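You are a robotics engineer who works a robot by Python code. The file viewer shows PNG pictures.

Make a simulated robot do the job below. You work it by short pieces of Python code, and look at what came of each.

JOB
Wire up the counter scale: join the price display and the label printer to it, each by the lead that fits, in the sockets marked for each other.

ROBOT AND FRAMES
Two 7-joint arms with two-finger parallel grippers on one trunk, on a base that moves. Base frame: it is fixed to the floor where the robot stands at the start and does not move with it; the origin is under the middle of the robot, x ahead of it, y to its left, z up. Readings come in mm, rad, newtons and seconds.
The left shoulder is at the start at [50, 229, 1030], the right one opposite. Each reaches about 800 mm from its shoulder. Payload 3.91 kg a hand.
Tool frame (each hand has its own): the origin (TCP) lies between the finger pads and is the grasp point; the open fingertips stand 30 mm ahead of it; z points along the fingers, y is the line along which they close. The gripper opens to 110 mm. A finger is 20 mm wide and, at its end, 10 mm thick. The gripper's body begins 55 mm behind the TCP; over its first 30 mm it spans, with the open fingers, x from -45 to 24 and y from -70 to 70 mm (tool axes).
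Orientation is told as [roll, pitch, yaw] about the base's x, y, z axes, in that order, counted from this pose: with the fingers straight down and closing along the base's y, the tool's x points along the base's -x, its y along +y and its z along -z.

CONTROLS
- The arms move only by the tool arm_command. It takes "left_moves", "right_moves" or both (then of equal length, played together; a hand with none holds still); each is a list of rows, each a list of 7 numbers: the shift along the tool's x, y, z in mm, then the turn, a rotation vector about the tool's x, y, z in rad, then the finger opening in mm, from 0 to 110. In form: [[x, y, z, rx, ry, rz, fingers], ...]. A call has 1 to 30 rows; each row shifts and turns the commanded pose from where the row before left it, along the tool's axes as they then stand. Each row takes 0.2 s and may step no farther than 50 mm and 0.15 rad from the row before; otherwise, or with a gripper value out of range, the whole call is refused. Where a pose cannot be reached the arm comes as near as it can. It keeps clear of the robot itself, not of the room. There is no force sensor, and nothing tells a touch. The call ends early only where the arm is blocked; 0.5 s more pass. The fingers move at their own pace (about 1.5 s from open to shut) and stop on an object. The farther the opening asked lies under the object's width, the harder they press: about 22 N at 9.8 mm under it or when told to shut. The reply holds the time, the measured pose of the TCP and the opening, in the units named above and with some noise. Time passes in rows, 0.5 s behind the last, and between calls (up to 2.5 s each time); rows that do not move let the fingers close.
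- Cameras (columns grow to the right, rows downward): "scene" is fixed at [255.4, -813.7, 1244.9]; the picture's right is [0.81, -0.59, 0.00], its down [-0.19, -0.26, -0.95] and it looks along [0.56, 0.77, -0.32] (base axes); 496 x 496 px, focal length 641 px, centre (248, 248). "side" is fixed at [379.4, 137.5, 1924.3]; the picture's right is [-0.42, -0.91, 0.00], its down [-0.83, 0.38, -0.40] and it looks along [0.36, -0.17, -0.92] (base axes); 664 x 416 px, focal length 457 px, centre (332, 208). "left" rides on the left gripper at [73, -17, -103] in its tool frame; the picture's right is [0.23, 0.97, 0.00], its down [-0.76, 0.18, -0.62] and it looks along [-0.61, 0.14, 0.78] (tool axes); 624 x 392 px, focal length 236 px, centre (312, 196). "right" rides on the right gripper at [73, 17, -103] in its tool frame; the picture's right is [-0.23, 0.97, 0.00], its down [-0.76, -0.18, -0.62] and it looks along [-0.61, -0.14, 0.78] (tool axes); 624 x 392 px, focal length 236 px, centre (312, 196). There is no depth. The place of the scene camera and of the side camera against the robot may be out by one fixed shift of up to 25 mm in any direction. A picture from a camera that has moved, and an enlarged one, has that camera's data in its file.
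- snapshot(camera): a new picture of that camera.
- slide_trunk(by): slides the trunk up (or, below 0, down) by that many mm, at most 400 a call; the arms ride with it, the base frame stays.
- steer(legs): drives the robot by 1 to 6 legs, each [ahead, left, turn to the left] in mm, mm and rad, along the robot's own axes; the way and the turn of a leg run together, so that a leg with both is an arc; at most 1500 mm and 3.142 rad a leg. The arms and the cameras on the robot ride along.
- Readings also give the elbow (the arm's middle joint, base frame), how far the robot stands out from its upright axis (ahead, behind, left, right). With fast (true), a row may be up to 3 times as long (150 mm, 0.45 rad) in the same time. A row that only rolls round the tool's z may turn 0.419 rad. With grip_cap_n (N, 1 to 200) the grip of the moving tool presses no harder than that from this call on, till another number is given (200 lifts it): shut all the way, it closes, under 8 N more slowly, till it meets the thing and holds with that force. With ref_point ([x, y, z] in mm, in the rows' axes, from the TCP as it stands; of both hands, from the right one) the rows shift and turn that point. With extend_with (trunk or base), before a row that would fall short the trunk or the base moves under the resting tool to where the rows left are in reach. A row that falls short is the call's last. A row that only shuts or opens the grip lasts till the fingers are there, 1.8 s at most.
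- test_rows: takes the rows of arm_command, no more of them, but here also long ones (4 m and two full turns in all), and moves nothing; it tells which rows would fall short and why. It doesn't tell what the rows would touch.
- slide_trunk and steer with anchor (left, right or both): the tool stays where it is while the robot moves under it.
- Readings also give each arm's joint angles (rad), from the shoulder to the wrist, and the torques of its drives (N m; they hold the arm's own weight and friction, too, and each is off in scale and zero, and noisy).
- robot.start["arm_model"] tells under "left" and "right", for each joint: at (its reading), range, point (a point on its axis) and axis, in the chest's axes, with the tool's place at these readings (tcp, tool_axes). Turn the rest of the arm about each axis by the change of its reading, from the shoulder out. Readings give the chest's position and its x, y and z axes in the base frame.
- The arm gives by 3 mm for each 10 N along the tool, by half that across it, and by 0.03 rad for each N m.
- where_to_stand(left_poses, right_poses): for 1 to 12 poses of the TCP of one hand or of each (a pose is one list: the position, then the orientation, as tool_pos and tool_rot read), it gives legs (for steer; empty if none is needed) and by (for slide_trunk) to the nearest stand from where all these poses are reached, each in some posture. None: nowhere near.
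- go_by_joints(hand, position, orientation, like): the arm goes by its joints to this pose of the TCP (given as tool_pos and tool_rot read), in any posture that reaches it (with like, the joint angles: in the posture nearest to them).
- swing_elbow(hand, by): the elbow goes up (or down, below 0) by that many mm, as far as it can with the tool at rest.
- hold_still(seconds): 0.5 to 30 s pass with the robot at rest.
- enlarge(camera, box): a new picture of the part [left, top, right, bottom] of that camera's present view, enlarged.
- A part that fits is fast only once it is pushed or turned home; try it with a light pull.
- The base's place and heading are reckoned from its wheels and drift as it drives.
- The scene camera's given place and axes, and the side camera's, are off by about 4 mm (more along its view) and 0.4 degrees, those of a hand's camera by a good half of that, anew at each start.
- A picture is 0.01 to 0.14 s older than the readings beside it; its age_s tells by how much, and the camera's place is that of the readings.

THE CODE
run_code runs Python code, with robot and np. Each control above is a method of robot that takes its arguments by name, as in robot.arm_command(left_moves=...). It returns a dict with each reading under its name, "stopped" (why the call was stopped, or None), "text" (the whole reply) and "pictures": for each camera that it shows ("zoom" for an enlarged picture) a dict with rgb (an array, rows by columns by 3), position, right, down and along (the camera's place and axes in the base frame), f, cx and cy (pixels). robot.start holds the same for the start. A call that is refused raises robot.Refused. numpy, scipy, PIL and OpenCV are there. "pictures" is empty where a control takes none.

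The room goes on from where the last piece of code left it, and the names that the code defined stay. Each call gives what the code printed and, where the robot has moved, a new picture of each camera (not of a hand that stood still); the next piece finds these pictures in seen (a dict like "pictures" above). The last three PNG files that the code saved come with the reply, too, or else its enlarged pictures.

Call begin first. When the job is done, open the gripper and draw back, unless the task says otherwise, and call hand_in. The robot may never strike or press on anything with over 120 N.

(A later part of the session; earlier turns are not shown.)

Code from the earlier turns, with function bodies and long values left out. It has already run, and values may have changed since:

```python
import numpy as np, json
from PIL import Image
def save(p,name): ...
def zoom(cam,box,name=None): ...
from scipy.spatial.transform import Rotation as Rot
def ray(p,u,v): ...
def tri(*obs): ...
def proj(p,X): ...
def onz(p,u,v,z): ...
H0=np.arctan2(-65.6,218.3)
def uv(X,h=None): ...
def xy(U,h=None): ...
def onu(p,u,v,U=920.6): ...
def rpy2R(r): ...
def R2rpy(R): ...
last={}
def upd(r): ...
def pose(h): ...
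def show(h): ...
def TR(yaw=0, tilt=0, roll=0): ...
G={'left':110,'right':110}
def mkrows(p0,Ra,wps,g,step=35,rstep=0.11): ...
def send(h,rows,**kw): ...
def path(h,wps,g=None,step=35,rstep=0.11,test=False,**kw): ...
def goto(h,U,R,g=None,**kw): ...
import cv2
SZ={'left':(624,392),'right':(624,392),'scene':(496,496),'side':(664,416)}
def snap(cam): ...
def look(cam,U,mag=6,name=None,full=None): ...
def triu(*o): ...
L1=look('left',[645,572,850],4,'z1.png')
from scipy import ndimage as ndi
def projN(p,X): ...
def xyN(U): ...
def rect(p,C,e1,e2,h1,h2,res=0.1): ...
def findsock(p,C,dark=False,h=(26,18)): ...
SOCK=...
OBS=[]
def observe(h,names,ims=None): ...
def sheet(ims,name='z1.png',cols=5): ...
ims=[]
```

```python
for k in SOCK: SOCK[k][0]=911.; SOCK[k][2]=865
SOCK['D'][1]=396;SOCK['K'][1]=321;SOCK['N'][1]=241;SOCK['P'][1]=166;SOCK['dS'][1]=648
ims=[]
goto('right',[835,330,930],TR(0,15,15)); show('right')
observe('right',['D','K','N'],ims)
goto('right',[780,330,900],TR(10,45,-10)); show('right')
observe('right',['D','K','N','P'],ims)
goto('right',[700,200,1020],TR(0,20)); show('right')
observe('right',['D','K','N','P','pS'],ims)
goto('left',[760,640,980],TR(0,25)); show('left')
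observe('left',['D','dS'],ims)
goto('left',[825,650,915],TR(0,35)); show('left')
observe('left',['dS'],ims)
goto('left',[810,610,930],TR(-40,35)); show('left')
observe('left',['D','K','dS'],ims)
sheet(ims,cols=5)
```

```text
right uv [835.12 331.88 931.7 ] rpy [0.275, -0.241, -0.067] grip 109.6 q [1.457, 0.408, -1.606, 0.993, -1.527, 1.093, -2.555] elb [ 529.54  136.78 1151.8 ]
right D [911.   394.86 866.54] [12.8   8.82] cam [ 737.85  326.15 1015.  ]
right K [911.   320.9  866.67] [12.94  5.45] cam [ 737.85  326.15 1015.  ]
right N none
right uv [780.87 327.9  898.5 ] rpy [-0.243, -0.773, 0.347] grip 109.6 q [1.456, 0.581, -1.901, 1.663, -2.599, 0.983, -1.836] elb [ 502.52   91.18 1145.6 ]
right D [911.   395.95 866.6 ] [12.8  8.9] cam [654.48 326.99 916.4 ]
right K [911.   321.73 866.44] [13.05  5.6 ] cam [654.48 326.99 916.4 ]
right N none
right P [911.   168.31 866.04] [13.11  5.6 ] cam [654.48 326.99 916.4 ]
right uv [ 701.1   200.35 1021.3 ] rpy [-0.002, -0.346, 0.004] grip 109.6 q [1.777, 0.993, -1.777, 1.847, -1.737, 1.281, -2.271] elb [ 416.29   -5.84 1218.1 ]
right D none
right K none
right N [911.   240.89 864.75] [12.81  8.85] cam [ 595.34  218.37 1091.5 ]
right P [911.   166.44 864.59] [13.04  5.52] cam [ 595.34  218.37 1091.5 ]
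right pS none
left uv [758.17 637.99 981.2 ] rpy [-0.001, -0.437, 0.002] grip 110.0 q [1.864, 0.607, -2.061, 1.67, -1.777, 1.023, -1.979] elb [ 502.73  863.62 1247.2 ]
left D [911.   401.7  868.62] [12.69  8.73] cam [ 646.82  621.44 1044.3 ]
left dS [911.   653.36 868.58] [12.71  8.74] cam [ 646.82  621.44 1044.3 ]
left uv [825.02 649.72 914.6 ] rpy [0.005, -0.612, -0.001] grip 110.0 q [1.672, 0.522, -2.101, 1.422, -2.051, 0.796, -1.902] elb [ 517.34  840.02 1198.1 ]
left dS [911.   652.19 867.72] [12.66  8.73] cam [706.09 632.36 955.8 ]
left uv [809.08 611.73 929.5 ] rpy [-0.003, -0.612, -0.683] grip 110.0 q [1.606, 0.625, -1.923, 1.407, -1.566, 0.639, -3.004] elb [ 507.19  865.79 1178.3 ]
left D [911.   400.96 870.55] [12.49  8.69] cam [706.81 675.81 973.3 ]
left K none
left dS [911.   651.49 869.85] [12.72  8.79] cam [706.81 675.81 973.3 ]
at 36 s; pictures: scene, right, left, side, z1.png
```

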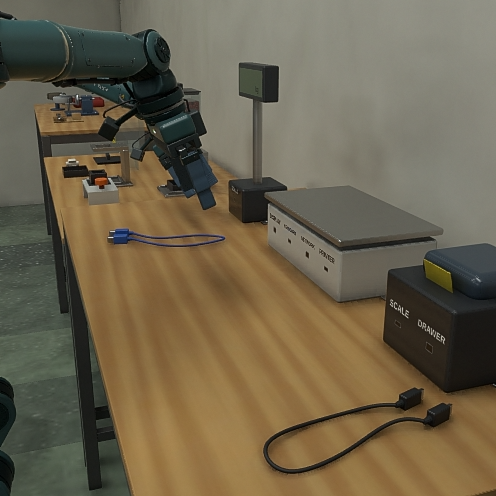

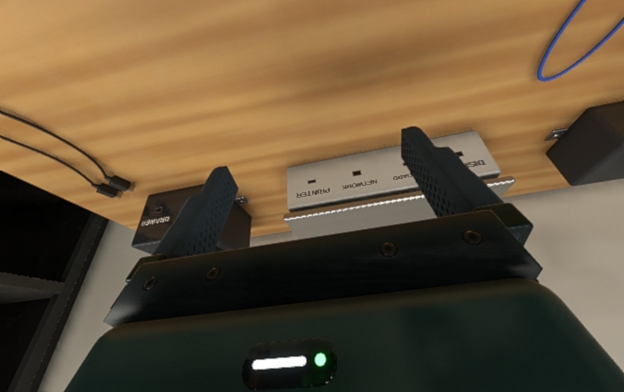

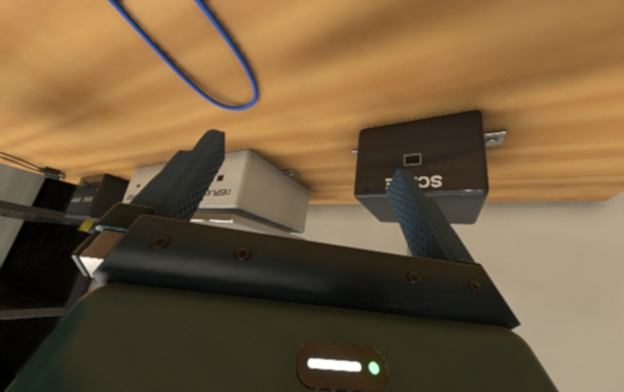

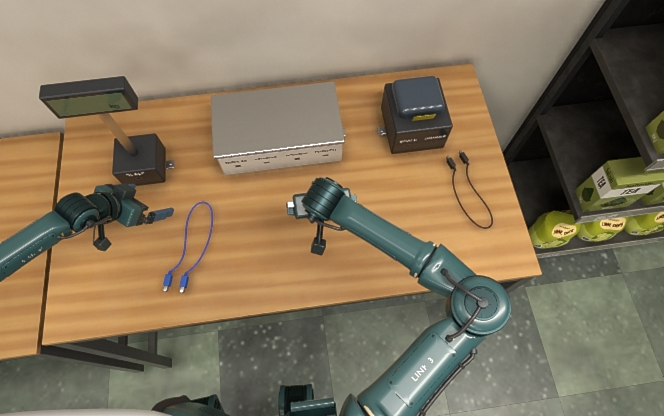

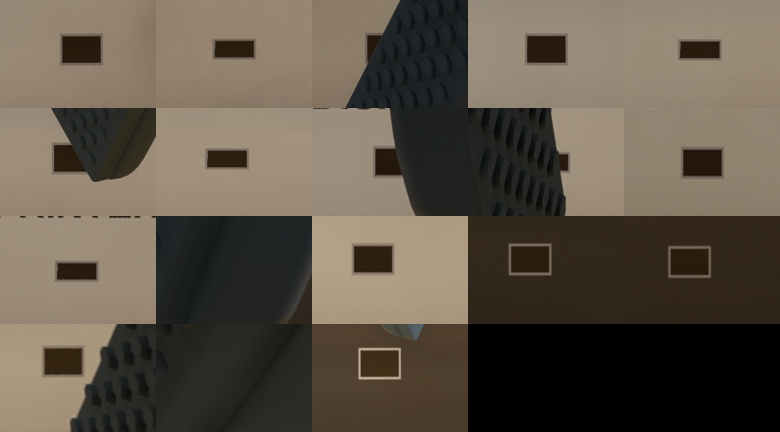

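```python
from scipy.optimize import least_squares
for i in range(4):
    p=snap('left'); print(p['position'],np.round(p['along'],4).tolist())
for i in range(4):
    upd(robot.hold_still(seconds=0.5)); print(last['left_tool_pos'],last['left_tool_rot'],snap('left')['position'])
def corr(p,c):
    Rc=np.stack([p['right'],p['down'],p['along']],1)
    R2=Rc@Rot.from_rotvec(c[3:6]).as_matrix()
    q=dict(p);q['position']=np.array(p['position'])+Rc@c[:3];q['right'],q['down'],q['along']=R2.T
    return q
names=['D','K','N','P','dS']
def unpack(x):
    cam={'left':x[0:6],'right':x[6:12]}
    P={n:np.array([x[12]+x[13]*(x[15+i]-400),x[15+i],x[14]]) for i,n in enumerate(names)}
    return cam,P
def res(x):
    cam,P=unpack(x);r=[]
    for o in OBS:
        q=corr(o['p'],cam[o['h']]);X=xy(P[o['n']])
        d=np.linalg.norm(X-q['position'])
        r+=list((proj(q,X)-o['px'])/q['f']*d/0.35)
    for h in cam: r+=list(cam[h][:3]/2.5)+list(cam[h][3:]/0.004)
    return np.array(r)
x0=np.r_[np.zeros(12),911,0,866,[SOCK[n][1] for n in names]]
s=least_squares(res,x0,x_scale='jac')
CAM,P=unpack(s.x)
sd=np.sqrt(np.diag(np.linalg.inv(s.jac.T@s.jac)))
print({h:np.round(c,4).tolist() for h,c in CAM.items()});print(P,s.x[13]);print(np.round(sd,4).tolist())
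print((s.fun[:-12]*0.35).reshape(-1,2).T)
sheet(ims[:1],cols=1)
```

```text
[871.4 443.8 973.3] [0.6461, -0.7062, -0.2898]
[871.4 443.8 973.3] [0.6461, -0.7062, -0.2898]
[871.4 443.8 973.3] [0.6461, -0.7062, -0.2898]
[871.4 443.8 973.3] [0.6461, -0.7062, -0.2898]
[951.2, 353.1, 929.4] [-0.003, -0.612, -0.975] [871.3 443.7 973.1]
[951.1, 353.0, 929.4] [-0.003, -0.612, -0.975] [871.3 443.7 973.1]
[951.1, 353.0, 929.4] [-0.003, -0.612, -0.975] [871.3 443.7 973.1]
[951.1, 353.1, 929.4] [-0.003, -0.612, -0.975] [871.3 443.7 973.1]
{'left': [0.2145, -2.716, -0.9191, 0.0062, -0.0047, -0.003], 'right': [0.0439, -2.5649, -3.1156, -0.0055, 0.0014, -0.0021]}
{'D': array([910.18, 396.98, 864.92]), 'K': array([910.37, 322.  , 864.92]), 'N': array([910.56, 242.41, 864.92]), 'P': array([910.75, 167.47, 864.92]), 'dS': array([909.55, 650.99, 864.92])} -0.0024742792612097156
[0.881, 0.9124, 0.7699, 0.0025, 0.0025, 0.0013, 0.6281, 0.7546, 0.5221, 0.0016, 0.002, 0.0012, 0.2432, 0.0019, 0.5803, 0.4463, 0.5014, 0.563, 0.6104, 0.5221]
[[ 0.01 -0.31 -0.29 -0.53  0.07 -0.06 -0.29 -0.24  0.04  0.06  0.21 -0.22  0.16  0.18  0.08  0.01  0.5   0.44  0.41 -0.14 -0.25  0.37  0.16 -0.09]
 [-0.08 -0.04 -0.    0.06  0.43  0.32  0.74  0.48  0.06 -0.49 -0.62  0.   -0.58 -0.71 -0.28 -0.24 -0.13  0.5   0.51  0.12  0.53  0.87 -0.8  -0.7 ]]
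at 38 s; pictures: scene, side, z1.png
```

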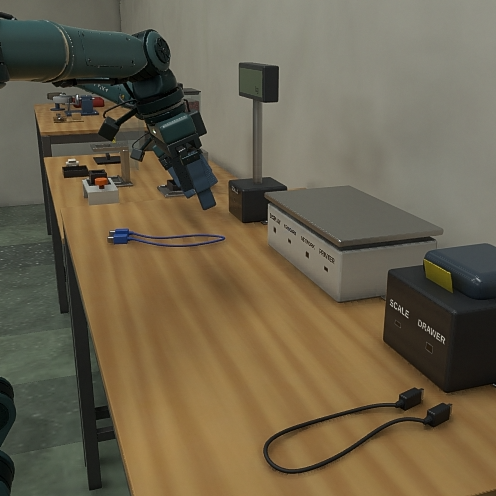

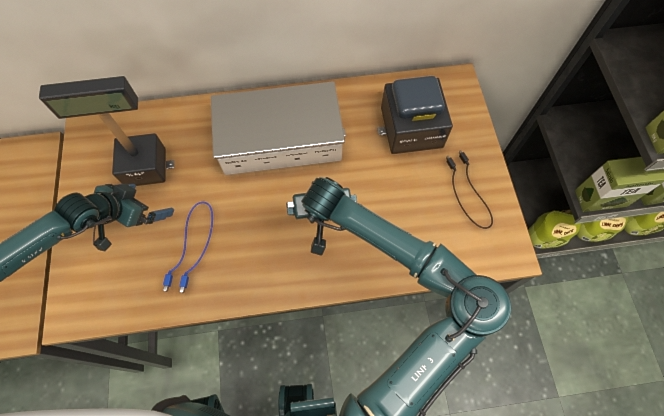

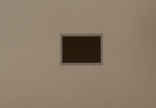

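```python
SOCK.update(P)
_zoom=zoom
def zoom(cam,box,name=None):
    p=_zoom(cam,box,name)
    return corr(p,CAM[cam]) if cam in CAM else p
def snap(cam):
    p=robot.snapshot(camera=cam)['pictures'][cam]
    return corr(p,CAM[cam]) if cam in CAM else p
path('left',[([740,620,960],TR(0,10)),([650,570,905],TR(0,0))]); show('left')
upd(robot.hold_still(seconds=0.5))
La=look('left',[640,568,828],3,'z1.png')
goto('right',[660,400,930],TR(50,30),test=True)
```

```text
left uv [650.09 568.86 904.5 ] rpy [0.003, 0.0, -0.001] grip 110.0 q [1.728, 0.45, -2.033, 1.684, -1.468, 1.169, -1.951] elb [ 528.33  820.46 1210.6 ]
9 every row is in reach
at 41 s; pictures: scene, left, side, z1.png
```

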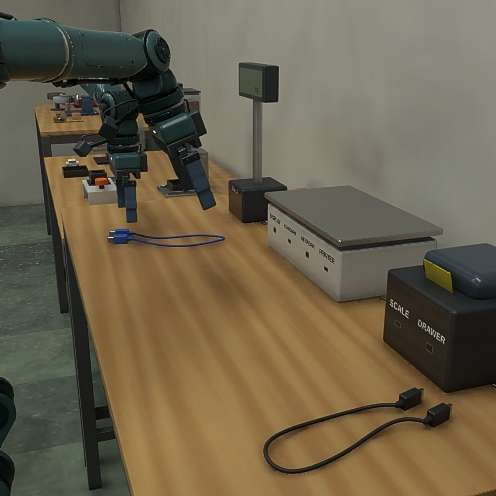

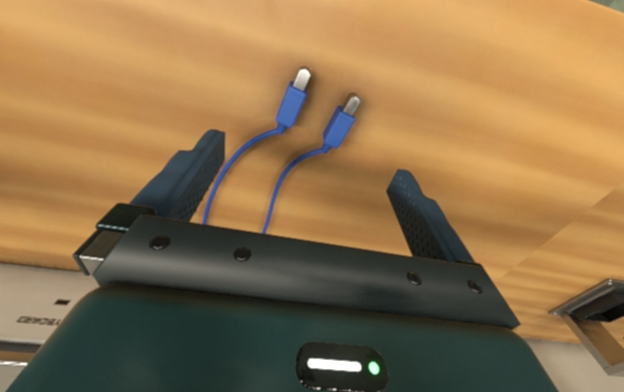

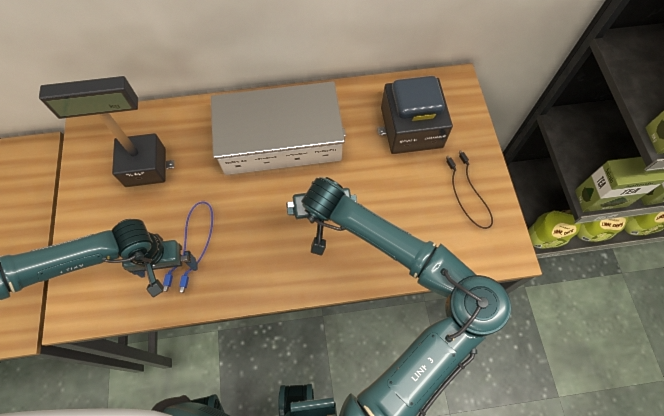

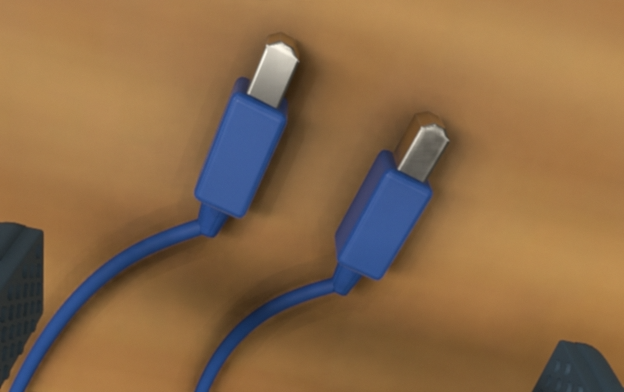

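```python
goto('right',[640,230,1080],TR(0,20)); show('right')
def gbj(h,U,R,like=None):
    kw={} if like is None else {'like':like}
    r=upd(robot.go_by_joints(hand=h,position=xy(U).tolist(),orientation=R2rpy(R).tolist(),**kw)); show(h); return r
goto('right',[640,250,1080],TR(85,35),test=True)
print(robot.where_to_stand(right_poses=[[*xy([640,420,890]),*R2rpy(TR(85,35))]])['text'])
```

```text
right uv [ 638.61  229.7  1079.1 ] rpy [0.003, -0.35, -0.002] grip 109.6 q [1.934, 1.038, -1.71, 2.07, -1.625, 1.449, -2.119] elb [ 396.88  -13.87 1232.8 ]
14 right hand would fall short: row 8, 9, 10, 11, 12, 13, 14 (row 8: joint 7 at its end (1 is at the shoulder); short by 1.0 mm and 0.105 rad; another posture of the arm reaches the last pose; with extend_with the robot looks for a place from which the rows are in reach)
legs: []
by: 0.0
at 43 s; pictures: scene, right, side
```

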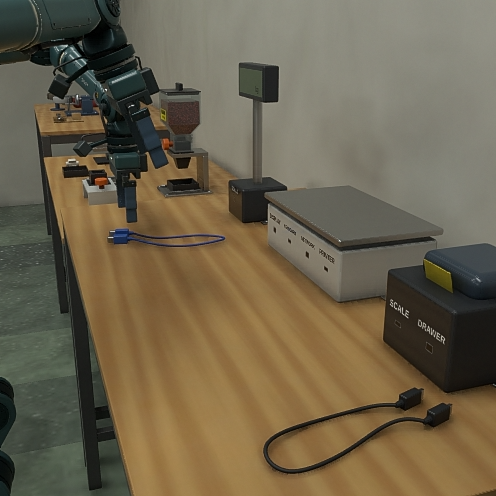

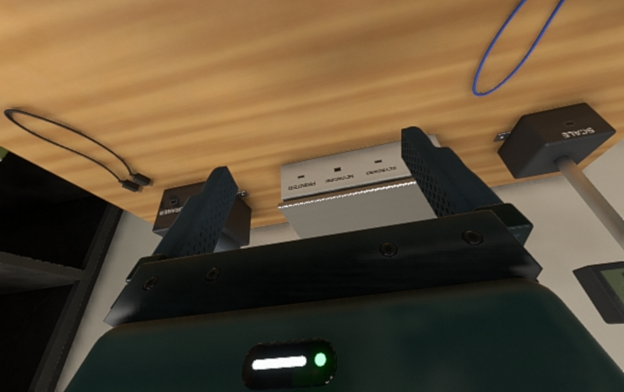

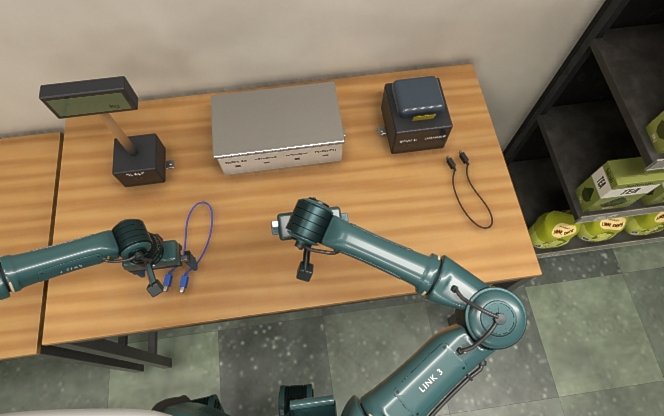

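```python
AM=robot.start['arm_model']
def fk(h,q,pts=False):
    m=AM[h];R=np.eye(3);t=np.zeros(3);PP=[]
    for i in range(7):
        a=np.array(m['axis'][i]);a/=np.linalg.norm(a);p=np.array(m['point'][i])
        PP.append(R@p+t)
        Ri=Rot.from_rotvec(a*(q[i]-m['at'][i])).as_matrix()
        t=R@(p-Ri@p)+t;R=R@Ri
    C=np.array(last['chest axes']).T;c=np.array(last['chest position'])
    P=C@(R@np.array(m['tcp'])+t)+c;Rt=C@R@np.array(m['tool_axes']).T
    if pts: return P,Rt,[uv(C@x+c) for x in PP]
    return P,Rt
for h in('left','right'):
    P_,R_=fk(h,last[h+'_joint angles']);print(P_-pose(h)[0],Rot.from_matrix(R_.T@pose(h)[1]).as_rotvec())
def ik(h,U,R,q0=None,w=0.5):
    q0=np.array(last[h+'_joint angles'] if q0 is None else q0);rg=np.array(AM[h]['range'])
    def f(q):
        P_,R_=fk(h,q);return np.r_[P_-xy(U),200*Rot.from_matrix(R_.T@R).as_rotvec(),w*(q-q0)]
    s=least_squares(f,np.clip(q0,rg[:,0]+.01,rg[:,1]-.01),bounds=(rg[:,0],rg[:,1]))
    return s.x,round(float(np.linalg.norm(s.fun[:6])),2),fk(h,s.x,True)[2][3]
for y,t,r in [(0,10,50),(20,15,45),(30,25,35),(45,30,25),(60,35,10)]:
    print(y,t,r,ik('right',[640,410,900],TR(y,t,r)))
print(ik('right',[640,410,900],TR(85,35),[1.5,.6,-1.8,1.6,-1,.6,2.7]))
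print(ik('right',[640,410,900],TR(85,35),[1.5,.6,-1.8,1.6,2,-.6,0]))
for y,t,r in [(-12,0,0),(-12,0,-48),(-12,0,48),(168,0,0),(168,25,0),(0,25,0)]:
    print(y,t,r,ik('left',[640,585,865],TR(y,t,r),None if y<90 else [1.728, 0.45, -2.033, 1.684, -1.468, 1.169, 1]))
```

```text
[ 0.22  1.21 -0.88] [-0. -0. -0.]
[0.67 1.55 0.08] [0. 0. 0.]
0 10 50 (array([ 1.22,  0.84, -1.62,  1.85, -1.41,  0.53, -2.34]), 0.0, array([ 443.34,   25.96, 1095.61]))
20 15 45 (array([ 1.19,  0.78, -1.53,  1.73, -1.25,  0.77, -2.73]), 0.0, array([ 454.69,   40.23, 1087.81]))
30 25 35 (array([ 1.29,  0.78, -1.64,  1.82, -1.46,  0.69, -2.67]), 0.0, array([ 460.02,   38.55, 1107.79]))
45 30 25 (array([ 1.33,  0.76, -1.66,  1.82, -1.51,  0.75, -2.88]), 0.0, array([ 467.06,   44.34, 1114.23]))
60 35 10 (array([ 1.63,  0.69, -2.04,  1.88, -1.57,  0.52, -3.  ]), 3.0, array([ 485.97,   58.55, 1179.45]))
(array([ 1.58,  0.68, -1.96,  1.79, -1.3 ,  0.65,  2.54]), 0.0, array([ 488.14,   61.46, 1167.7 ]))
(array([ 1.52,  0.7 , -1.88,  1.79,  1.79, -0.7 , -0.58]), 0.0, array([ 484.52,   57.59, 1153.83]))
-12 0 0 (array([ 1.67,  0.48, -2.08,  1.71, -1.55,  1.1 , -2.14]), 0.0, array([ 527.35,  828.24, 1191.2 ]))
-12 0 -48 (array([ 1.19,  0.81, -1.6 ,  1.55, -0.96,  0.93, -2.98]), 0.0, array([ 456.74,  912.67, 1088.37]))
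-12 0 48 (array([ 1.67, -0.07, -2.33,  1.45, -1.61,  1.63, -1.86]), 0.0, array([ 551.14,  665.45, 1189.89]))
168 0 0 (array([ 1.67,  0.48, -2.08,  1.71, -1.54,  1.1 ,  1.  ]), 0.0, array([ 527.34,  828.22, 1191.43]))
168 25 0 (array([ 1.54,  0.32, -1.98,  1.28, -1.18,  1.49,  0.67]), 0.0, array([ 543.42,  781.93, 1156.25]))
0 25 0 (array([ 1.6 ,  0.56, -2.07,  2.  , -2.25,  1.13, -1.44]), 0.0, array([ 516.98,  850.65, 1171.49]))
at 43 s; pictures: none, as the robot has not moved
```

```python
q,e,_=ik('right',[640,250,1080],TR(85,35),[1.52,0.7,-1.88,1.79,1.79,-0.7,-0.58]);print(q,e)
gbj('right',[640,250,1080],TR(85,35),like=q.tolist())
goto('right',[640,400,900],TR(85,35)); show('right')
upd(robot.hold_still(seconds=0.5))
Ra=look('right',[640,568,828],5,'z1.png')
```

```text
[ 1.8   1.13 -1.66  1.8   2.15 -1.25 -0.87] 0.0
right uv [ 640.97  250.36 1079.3 ] rpy [0.004, -0.608, 1.48] grip 109.6 q [1.735, 1.126, -1.585, 1.801, 2.122, -1.271, -0.855] elb [ 385.06  -27.34 1199.4 ]
right uv [638.96 401.58 899.5 ] rpy [-0.007, -0.614, 1.491] grip 109.6 q [1.433, 0.742, -1.775, 1.796, 1.731, -0.759, -0.59] elb [ 473.19   47.7  1136.7 ]
at 50 s; pictures: scene, right, side, z1.png
```

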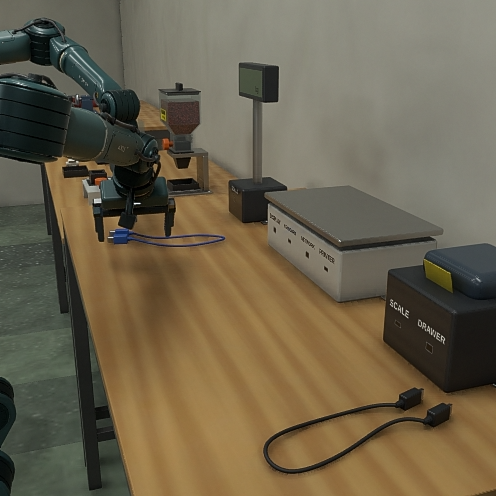

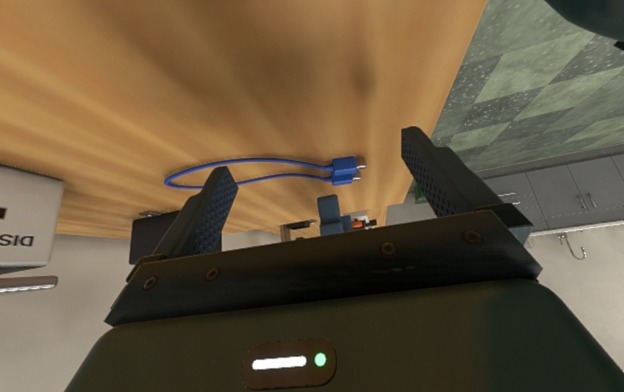

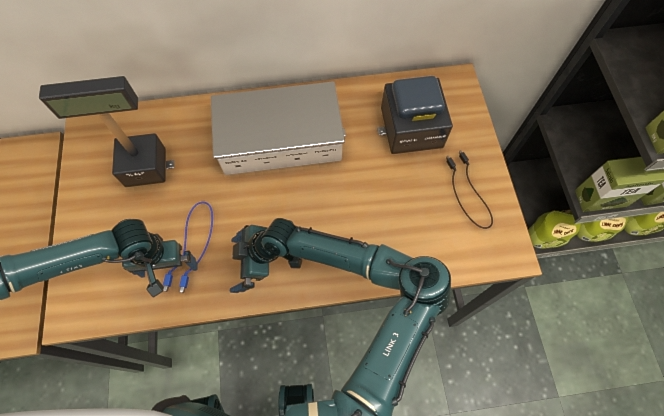

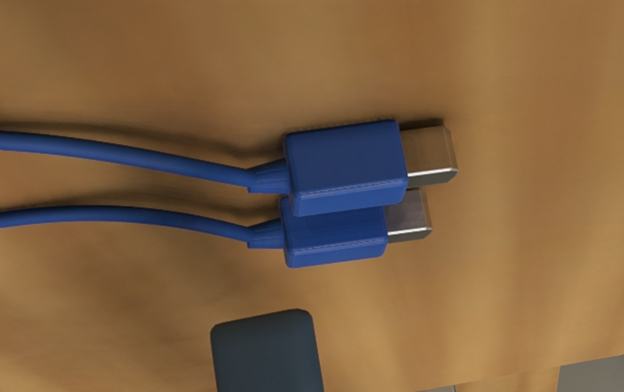

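```python
import itertools
from scipy.spatial import ConvexHull
def prot(yaw,roll=0,pitch=0): return Rot.from_euler('xyz',[roll,pitch,yaw],degrees=True).as_matrix()
_sph=np.array([d for d in itertools.product([0,.5,1],repeat=3) if any(d)]);_sph=_sph/np.linalg.norm(_sph,axis=1)[:,None]
def rbox(x0,x1,W,T,r):
    o=[]
    for s in itertools.product([-1,1],repeat=3):
        c=np.array([(x0+x1)/2,0,0])+np.array(s)*(np.array([x1-x0,W,T])/2-r)
        o.append(c+_sph*np.array(s)*r)
    return np.concatenate(o)
def parts(D):
    a=np.linspace(0,2*np.pi,16,endpoint=False)
    boot=np.r_[np.c_[np.full(16,-D['L']),D['r0']*np.cos(a),D['r0']*np.sin(a)],np.c_[np.full(16,-D['L']-D['lb']),D['r1']*np.cos(a),D['r1']*np.sin(a)]]
    c=D['ch']
    tip=np.array([[x,sy*(D['w']/2-k),sz*(D['t']/2-k)] for x,k in[(0,0),(D['l']-D['cl'],0),(D['l'],c)] for sy,sz in[(1,1),(1,-1),(-1,-1),(-1,1)]])
    return rbox(-D['L'],0,D['W'],D['T'],D['r']),boot,tip
def hull2(p,Pm,O,Rp):
    q=projN(p,xyN(O+Pm@Rp.T));return q[ConvexHull(q).vertices]
def draw(p,plugs,name=None,extra=None,flip=False):
    im=np.ascontiguousarray(np.asarray(p['rgb']).astype(np.uint8))
    def poly(q,col,closed=True): cv2.polylines(im,[np.round((q-0.5)*16).astype(np.int32)],closed,col,1,cv2.LINE_AA,4)
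    for O,Rp,D in plugs:
        b,bo,t=parts(D)
        poly(hull2(p,b,O,Rp),(255,255,0));poly(hull2(p,bo,O,Rp),(255,255,0));poly(hull2(p,t,O,Rp),(0,255,0))
        poly(projN(p,xyN(O+t[8:]@Rp.T)),(255,0,255))
    for e in (extra or []): poly(projN(p,xyN(np.array(e,float))),(255,0,0))
    if flip: im=im[::-1,::-1]
    if name: Image.fromarray(im).save(name)
    return im
def bluemask(p):
    a=np.asarray(p['rgb']).astype(np.float32);return (a[...,2]-a[...,0])/(a.sum(2)+30)
def edges(p,O,Rp,D,score,th,rng=10):
    # silhouette points of the body found along the model outline's normals
    b,bo,t=parts(D);Hh=hull2(p,b,O,Rp);pts=[]
    ex=[hull2(p,bo,O,Rp).astype(np.float32),hull2(p,t,O,Rp).astype(np.float32)]
    seg=np.roll(Hh,-1,0)-Hh;Ls=np.linalg.norm(seg,axis=1);cs=np.r_[0,np.cumsum(Ls)]
    for s in np.arange(0,cs[-1],4):
        i=np.searchsorted(cs,s,'right')-1;q=Hh[i]+seg[i]*(s-cs[i])/Ls[i];n=np.array([seg[i][1],-seg[i][0]])/Ls[i]
        if any(cv2.pointPolygonTest(e,tuple(map(float,q)),True)>-4 for e in ex): continue
        k=np.arange(-rng,rng+.1,.5);v=ndi.map_coordinates(score,[q[1]+n[1]*k-.5,q[0]+n[0]*k-.5],order=1,mode='nearest')-th
        j=np.where((v[:-1]>0)&(v[1:]<=0))[0]
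        if len(j)==0: continue
        j=j[np.argmin(abs(k[j]))];pts.append(q+n*(k[j]+.5*v[j]/(v[j]-v[j+1])))
    return np.array(pts)
def sdist(Hh,pts):
    seg=np.roll(Hh,-1,0)-Hh;n=np.c_[seg[:,1],-seg[:,0]]/np.linalg.norm(seg,axis=1)[:,None]
    return ((pts[:,None,:]-Hh[None])*n[None]).sum(2).max(1)
def fit(views,x0,make,scoref,th,its=(16,10,5,4)):
    x=np.array(x0,float);sc=[scoref(p) for p in views]
    for rng in its:
        E=[[edges(p,O,Rp,D,s,th,rng) for O,Rp,D in make(x)] for p,s in zip(views,sc)]
        def f(y):
            r=[(y-x)*0.05]
            for p,Ep in zip(views,E):
                for (O,Rp,D),e in zip(make(y),Ep):
                    if len(e): r.append(sdist(hull2(p,parts(D)[0],O,Rp),e))
            return np.concatenate(r)
        s=least_squares(f,x,loss='soft_l1',f_scale=0.7,diff_step=None);x=s.x
    print('fit',x,'rms px',round(float(np.sqrt(np.mean(s.fun**2))),2),[[len(e) for e in Ep] for Ep in E])
    return x
BL=dict(L=25,W=18,T=14,r=1.5,r0=4,r1=2.5,lb=9,l=12,w=12,t=8,ch=1.2,cl=1.5)
print(triu((La,238,91),(Ra,406,186)),triu((La,195,195),(Ra,294,199)),triu((La,286,113),(Ra,405,201)),triu((La,243,219),(Ra,295,216)))
print(triu((La,388,168),(Ra,387,242)),triu((La,337,259),(Ra,287,254)),triu((La,432,186),(Ra,386,255)),triu((La,381,280),(Ra,289,268)))
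print('tip',triu((La,283,42),(Ra,457,171)),triu((La,435,127),(Ra,431,229)))
```

```text
(array([615.87, 545.8 , 839.46]), [0.67, 0.67]) (array([641.58, 539.68, 839.04]), [0.34, 0.34]) (array([617.52, 556.99, 839.11]), [1.19, 1.19]) (array([644.15, 551.93, 838.95]), [1.06, 1.06])
(array([624.33, 582.73, 839.84]), [0.72, 0.72]) (array([650.11, 577.11, 839.2 ]), [0.09, 0.09]) (array([625.91, 594.15, 839.72]), [0.87, 0.87]) (array([652.44, 589.62, 839.33]), [0.74, 0.74])
tip (array([604.2 , 553.39, 835.62]), [1.4, 1.4]) (array([613.22, 591.08, 836.07]), [1.54, 1.54])
at 50 s; pictures: none, as the robot has not moved
```

```python
def mk(x):
    D=dict(BL,L=x[0],W=x[1],T=x[2])
    return [(np.array([x[4],x[5],x[3]]),prot(x[6],90),D),(np.array([x[7],x[8],x[3]]),prot(x[9],90),D)]
x=fit([La,Ra,L1c:=corr(L1,CAM['left'])],[27,18,14,830.5,616.5,551.5,168,625,588.5,168],mk,bluemask,0.03)
draw(La,mk(x),'z1.png');draw(Ra,mk(x),'z2.png');draw(L1c,mk(x),'z3.png');
```

```text
fit [ 26.57  17.68  13.4  830.14 616.86 552.09 167.17 625.28 590.88 166.58] rms px 1.54 [[59, 47], [34, 35], [65, 63]]
at 50 s; pictures: z1.png, z2.png, z3.png
```

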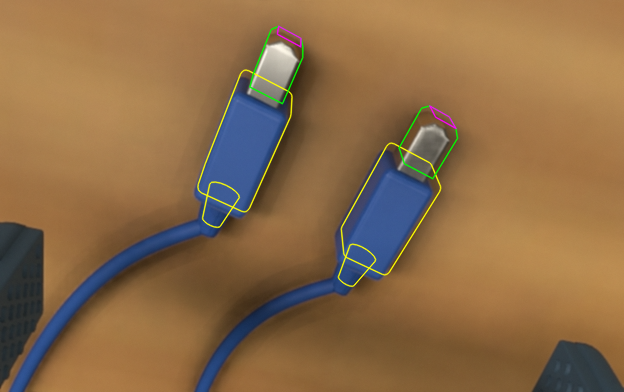

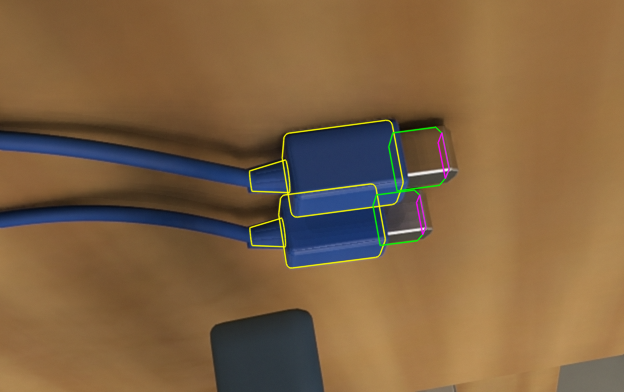

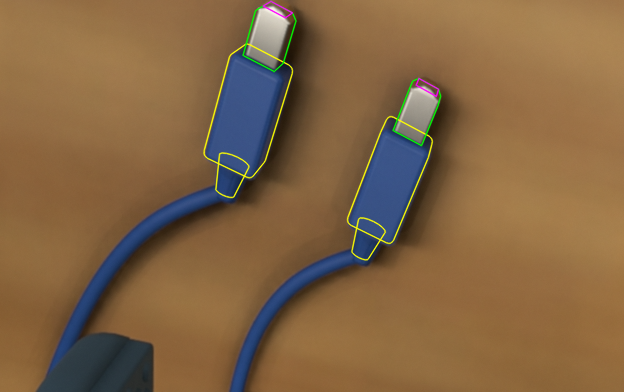

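```python
BL.update(L=27,W=18,T=14,r=1.5)
ZT=821.
def ctr(O,yaw,back): return np.array(O,float)-back*np.array([np.cos(np.radians(yaw)),np.sin(np.radians(yaw)),0])
cA=ctr([625.3,590.5,830],166.8,13.5);print(cA)
path('left',[([cA[0],cA[1],905],TR(80)),([cA[0],cA[1],905],TR(166.8))],g=26,rstep=0.14)
goto('left',[cA[0],cA[1],880],TR(166.8));show('left')
upd(robot.hold_still(seconds=0.5));show('left')
La=look('left',cA+[0,0,8],4);Ra=look('right',cA+[0,0,8],5)
A=(np.array([625.3,590.5,830]),prot(166.8,90),BL)
def fingers(h,w=None):
    p,R=pose(h);w=last[h+'_grip_width'] if w is None else w
    return [[uv(p+R@np.array([x,s*(w/2+y),z])) for x,y,z in[(-10,0,10),(-10,0,30),(10,0,30),(10,0,10),(10,0,30),(10,10,30),(-10,10,30),(-10,0,30)]] for s in(-1,1)]
draw(La,[A],'z1.png',fingers('left'));draw(Ra,[A],'z2.png',fingers('left'),flip=True);
```

```text
[638.44 587.42 830.  ]
left uv [637.44 586.98 881.1 ] rpy [-0.005, 0.003, 2.911] grip 25.6 q [1.772, 0.442, -2.201, 1.73, -1.459, 1.014, 0.979] elb [ 523.2   818.08 1225.  ]
left uv [637.   587.06 880.8 ] rpy [-0.005, 0.003, 2.91] grip 25.6 q [1.773, 0.443, -2.203, 1.735, -1.461, 1.014, 0.981] elb [ 527.03  818.19 1227.9 ]
at 56 s; pictures: scene, left, side, z1.png, z2.png
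```

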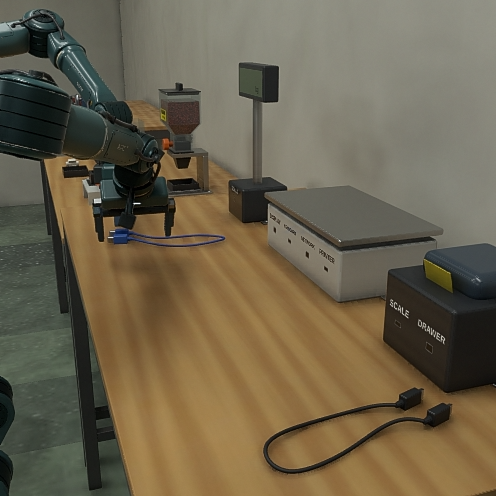

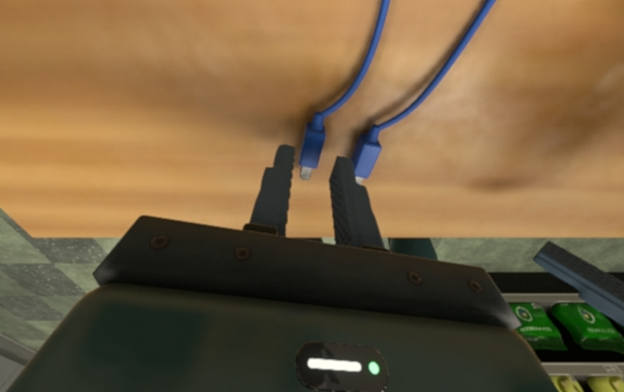

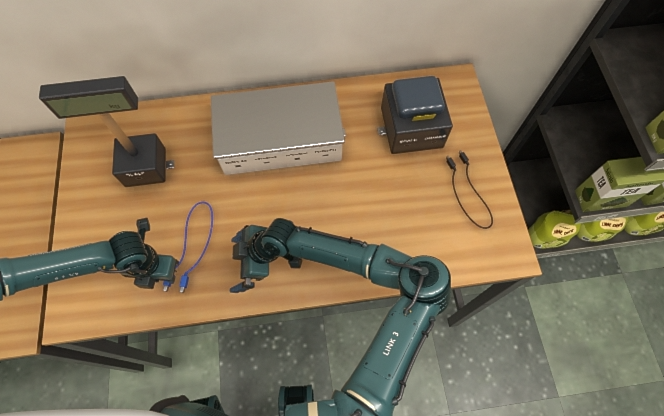

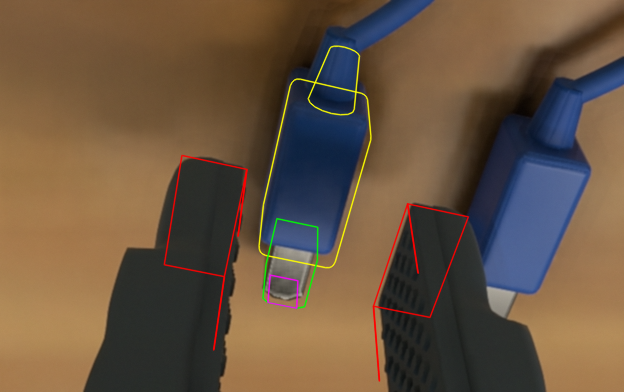

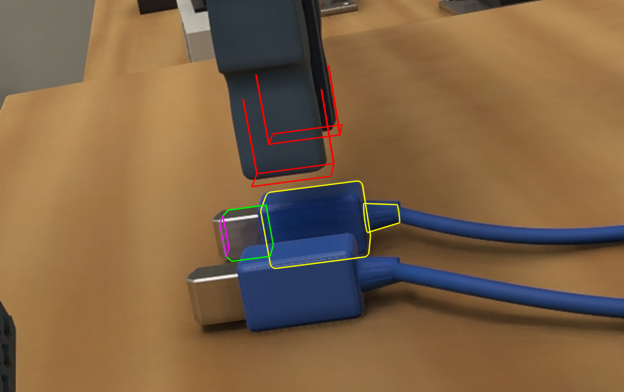

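```python
def settle(t=0.5): upd(robot.hold_still(seconds=t))
def fine(h,U,R,tol=0.35,n=3,**kw):
    for i in range(n):
        goto(h,U,R,**kw); settle()
        p,Rr=pose(h)
        if np.linalg.norm(uv(p)-U)<tol and np.linalg.norm(Rot.from_matrix(Rr.T@R).as_rotvec())<0.004: break
    show(h)
gA=np.array([640.0,586.9,862.5])
fine('left',gA,TR(166.8),step=10)
La=look('left',cA+[0,0,8],4);Ra=look('right',cA+[0,0,8],6)
draw(La,[],'z1.png');draw(Ra,[],'z2.png',flip=True);
```

```text
left uv [640.36 586.29 862.4 ] rpy [0.004, 0.002, 2.91] grip 25.6 q [1.73, 0.433, -2.208, 1.698, -1.48, 0.986, 0.97] elb [ 531.64  814.67 1215.6 ]
at 59 s; pictures: scene, left, side, z1.png, z2.png
```

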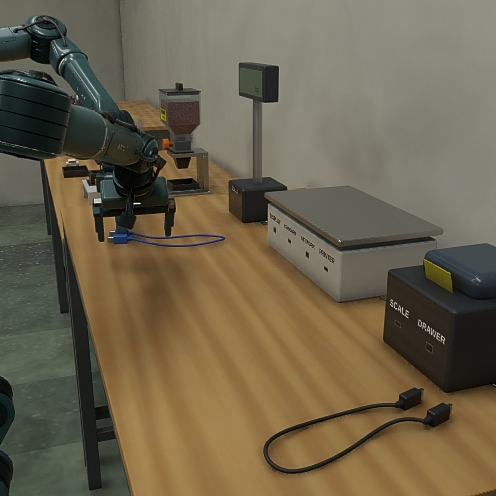

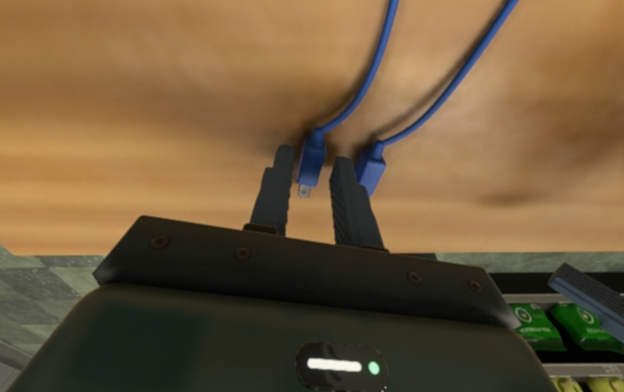

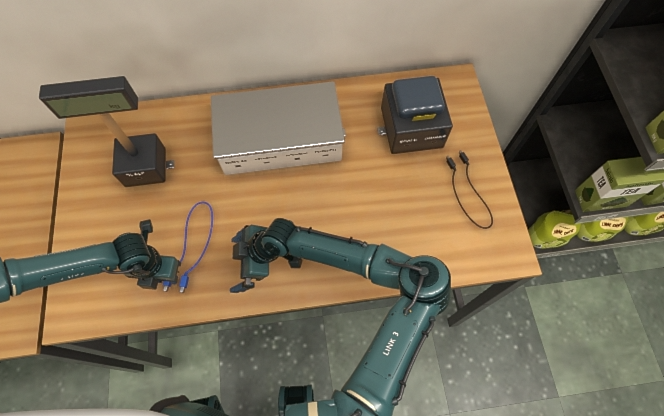

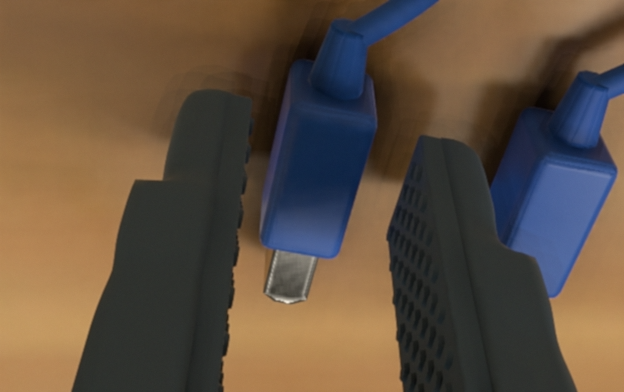

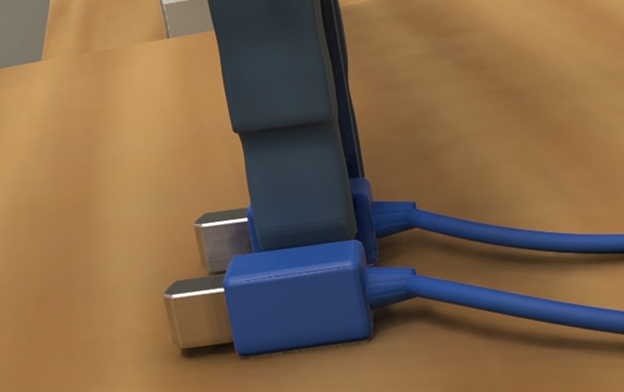

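```python
def grip(h,g,**kw):
    G[h]=g; r=send(h,[[0,0,0,0,0,0,g]],**kw); show(h); return r
def rel(h,dU,g=None,**kw):
    p,R=pose(h); return goto(h,uv(p)+np.array(dU,float),R,g,**kw)
grip('left',0)
rel('left',[0,0,10],step=5);settle();show('left')
def Ruv(R): return Rot.from_euler('z',-H0).as_matrix()@R
def inhand(h,O,Rp):
    p,R=pose(h);Ru=Ruv(R);return Ru.T@(O-uv(p)),Ru.T@Rp
def fromhand(h,o,r):
    p,R=pose(h);Ru=Ruv(R);return uv(p)+Ru@o,Ru@r
La=look('left',cA+[0,0,15],4);Ra=look('right',cA+[0,0,15],6)
rp=np.array([[-1,0,0],[0,0,-1],[0,-1,0.]]).T
print(np.linalg.det(rp))
def mk(x): return [(*fromhand('left',x[:3],Rot.from_rotvec([0,x[3],0]).as_matrix()@rp),BL)]
x=fit([La],[-13.5,0,32.5,0],mk,bluemask,0.12)
draw(La,mk(x),'z1.png');draw(Ra,mk(x),'z2.png',fingers('left'),flip=True);
```

```text
left uv [640.27 586.27 862.4 ] rpy [0.004, 0.002, 2.91] grip 13.0 q [1.73, 0.433, -2.21, 1.698, -1.48, 0.986, 0.97] elb [ 531.64  814.67 1215.6 ]
left uv [640.84 586.44 873.  ] rpy [0.004, 0.002, 2.91] grip 13.0 q [1.749, 0.442, -2.197, 1.71, -1.466, 1.004, 0.967] elb [ 530.77  818.27 1221.6 ]
1.0
fit [-25.2    4.26  49.76   0.  ] rms px 1.53 [[60]]
at 61 s; pictures: scene, left, side, z1.png, z2.png
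```

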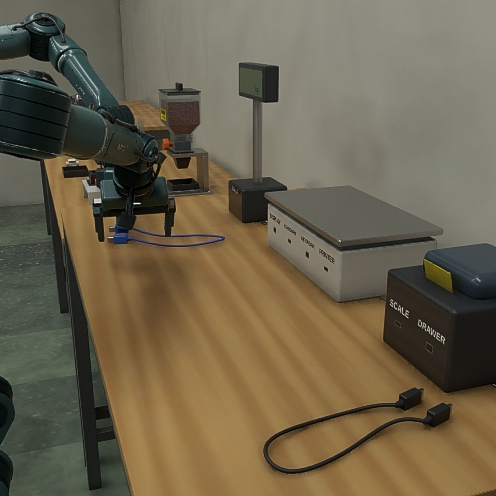

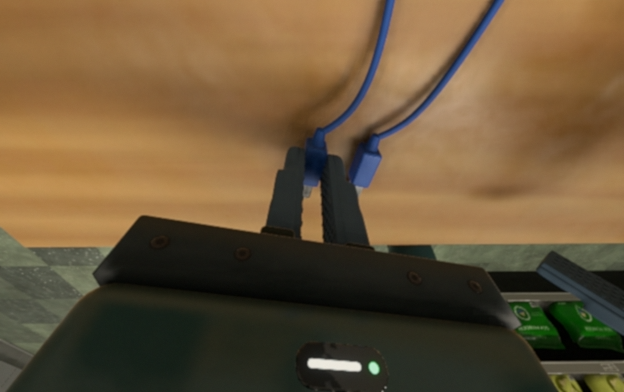

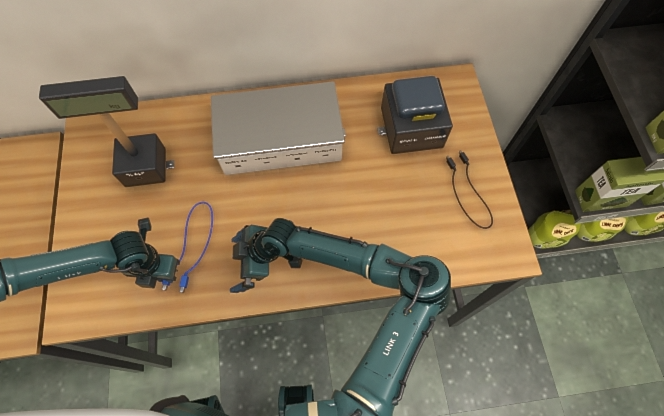

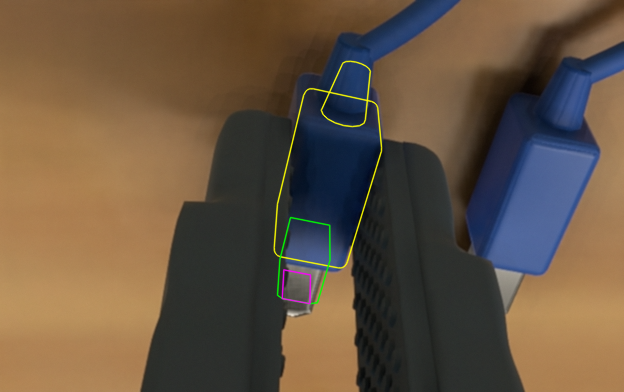

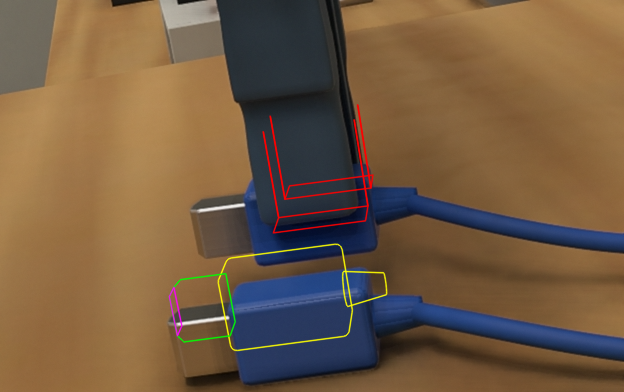

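```python
def tcp_for(Upt,R,o): return np.array(Upt,float)-Ruv(R)@np.array(o,float)
Rt=TR(166.8,0,52)
print(ik('left',[645,630,858],Rt))
wps=[(tcp_for([643,598,850],TR(166.8,0,a),[0,0,32]),TR(166.8,0,a)) for a in(0,26,52)]
path('left',wps,test=True)
path('left',wps,step=15,rstep=0.08);settle();show('left')
T=tcp_for([644,602,830],Rt,[0,0,32]);T[2]=859;print(T)
fine('left',T,Rt,step=6)
La=look('left',[644,602,835],3);Ra=look('right',[644,602,840],5)
draw(La,[],'z1.png');draw(Ra,[],'z2.png',flip=True);
```

```text
(array([ 1.19,  0.86, -1.67,  1.43, -0.75,  1.01, -0.11]), 0.0, array([ 447.48,  921.96, 1099.07]))
11 every row is in reach
left uv [648.09 623.81 869.2 ] rpy [0.914, -0.001, 2.912] grip 13.0 q [1.253, 0.848, -1.73, 1.44, -0.707, 0.993, -0.105] elb [ 456.71  920.17 1111.4 ]
[649.76 626.55 859.  ]
left uv [650.07 625.55 858.5 ] rpy [0.904, -0.001, 2.911] grip 13.0 q [1.236, 0.833, -1.728, 1.405, -0.71, 0.997, -0.126] elb [ 456.24  916.16 1105.7 ]
at 68 s; pictures: scene, left, side, z1.png, z2.png
```

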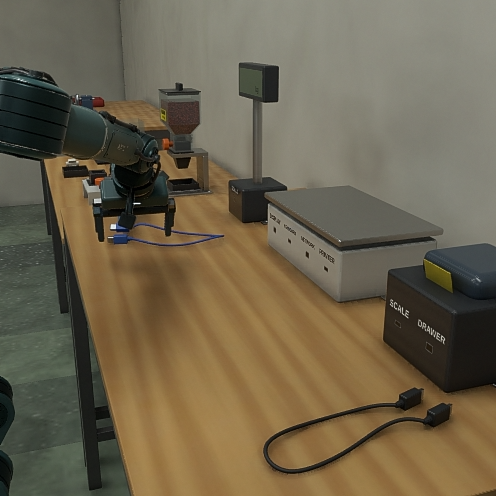

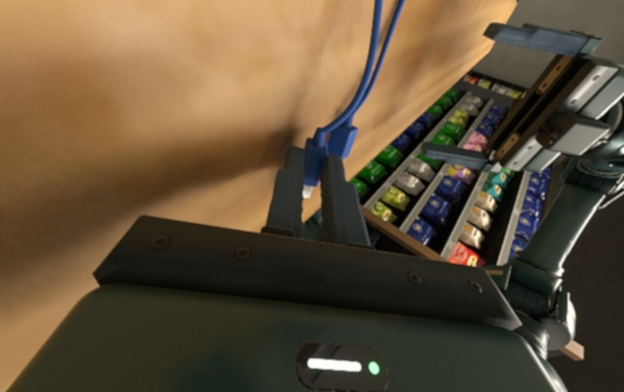

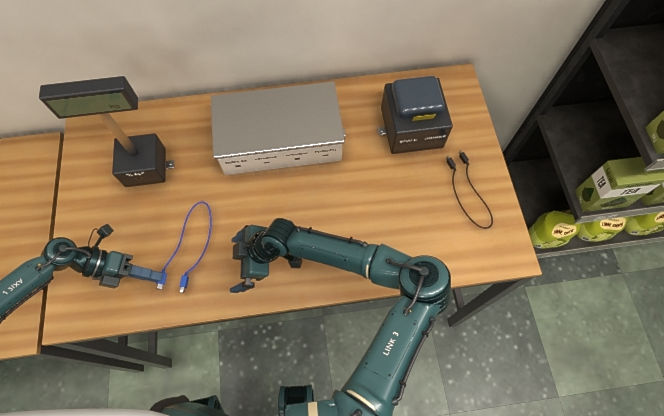

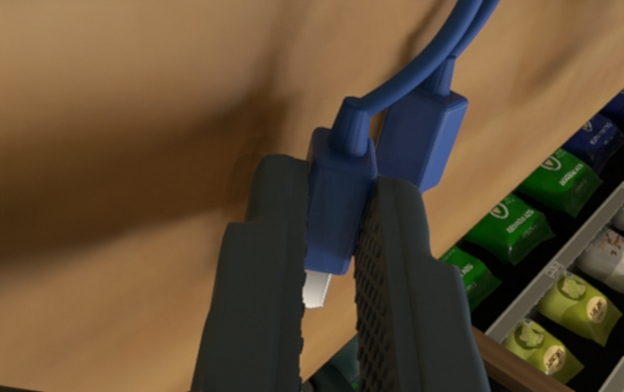

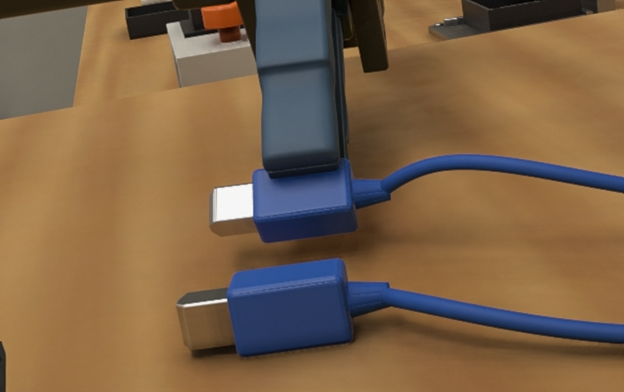

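```python
Ah=(*fromhand('left',np.array([-13.5,0,32.1]),rp),BL)
B=(np.array([616.4,552.1,830.1]),prot(167.2,90),BL)
draw(La,[Ah,B],'z1.png');draw(Ra,[Ah,B],'z2.png',flip=True)
Pm=parts(BL)[0]@Ah[1].T+Ah[0];print(Pm[:,2].min())
print(tri((La,348,103),(Ra,624-390,392-190)))
```

```text
828.1851345039199
(array([809.55, 379.9 , 838.51]), [0.64, 0.64])
at 68 s; pictures: z1.png, z2.png
```

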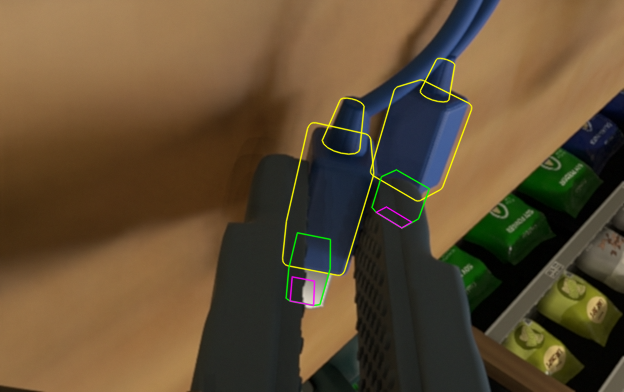

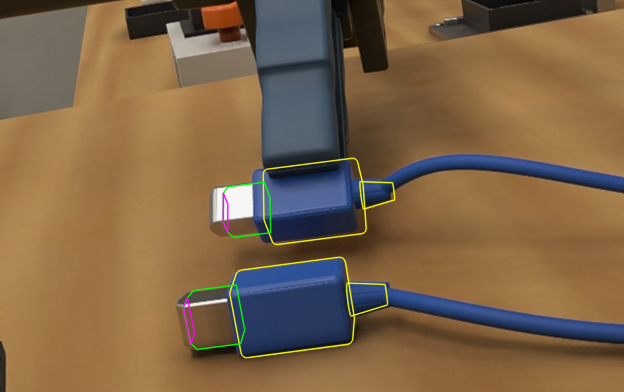

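```python
def step(h,dU,g=None,n=1,**kw):
    p,R=pose(h);d=R.T@xy(np.array(dU,float))/n
    if g is not None: G[h]=g
    return send(h,[[*map(float,d),0,0,0,G[h]]]*n,**kw)
def st(h): 
    print(uv(pose(h)[0]),np.round(np.array(last[h+'_tool_rot'])-[0,0,H0],3).tolist(),last[h+'_grip_width'],last[h+'_joint torques'])
st('left')
for d in(4,1.5,1,1,0.8):
    step('left',[0,0,-d]);st('left')
La=look('left',[644,602,830],3);Ra=look('right',[644,602,835],5)
draw(La,[],'z1.png');draw(Ra,[],'z2.png',flip=True);
```

```text
[650.07 625.55 858.5 ] [0.904, -0.001, 2.911] 13.0 [12.09, 2.24, 6.17, 1.44, 0.54, 0.17, 0.09]
[650.53 624.75 856.3 ] [0.904, -0.001, 2.911] 13.0 [12.14, 2.19, 6.73, 1.39, 0.63, 0.04, 0.02]
[651.52 626.3  853.8 ] [0.904, -0.001, 2.911] 13.0 [11.88, 2.12, 6.52, 1.43, 0.62, 0.09, 0.06]
[651.45 626.17 853.9 ] [0.904, -0.001, 2.911] 13.0 [12.77, 2.37, 6.21, 1.37, 0.58, 0.16, 0.07]
[650.99 625.3  853.1 ] [0.904, -0.001, 2.911] 13.0 [11.97, 1.89, 6.68, 1.23, 0.61, 0.13, 0.01]
[653.89 626.07 852.4 ] [0.904, -0.001, 2.911] 13.0 [11.64, 2.49, 6.48, 1.03, 0.56, 0.13, 0.06]
at 70 s; pictures: scene, left, side, z1.png, z2.png
```

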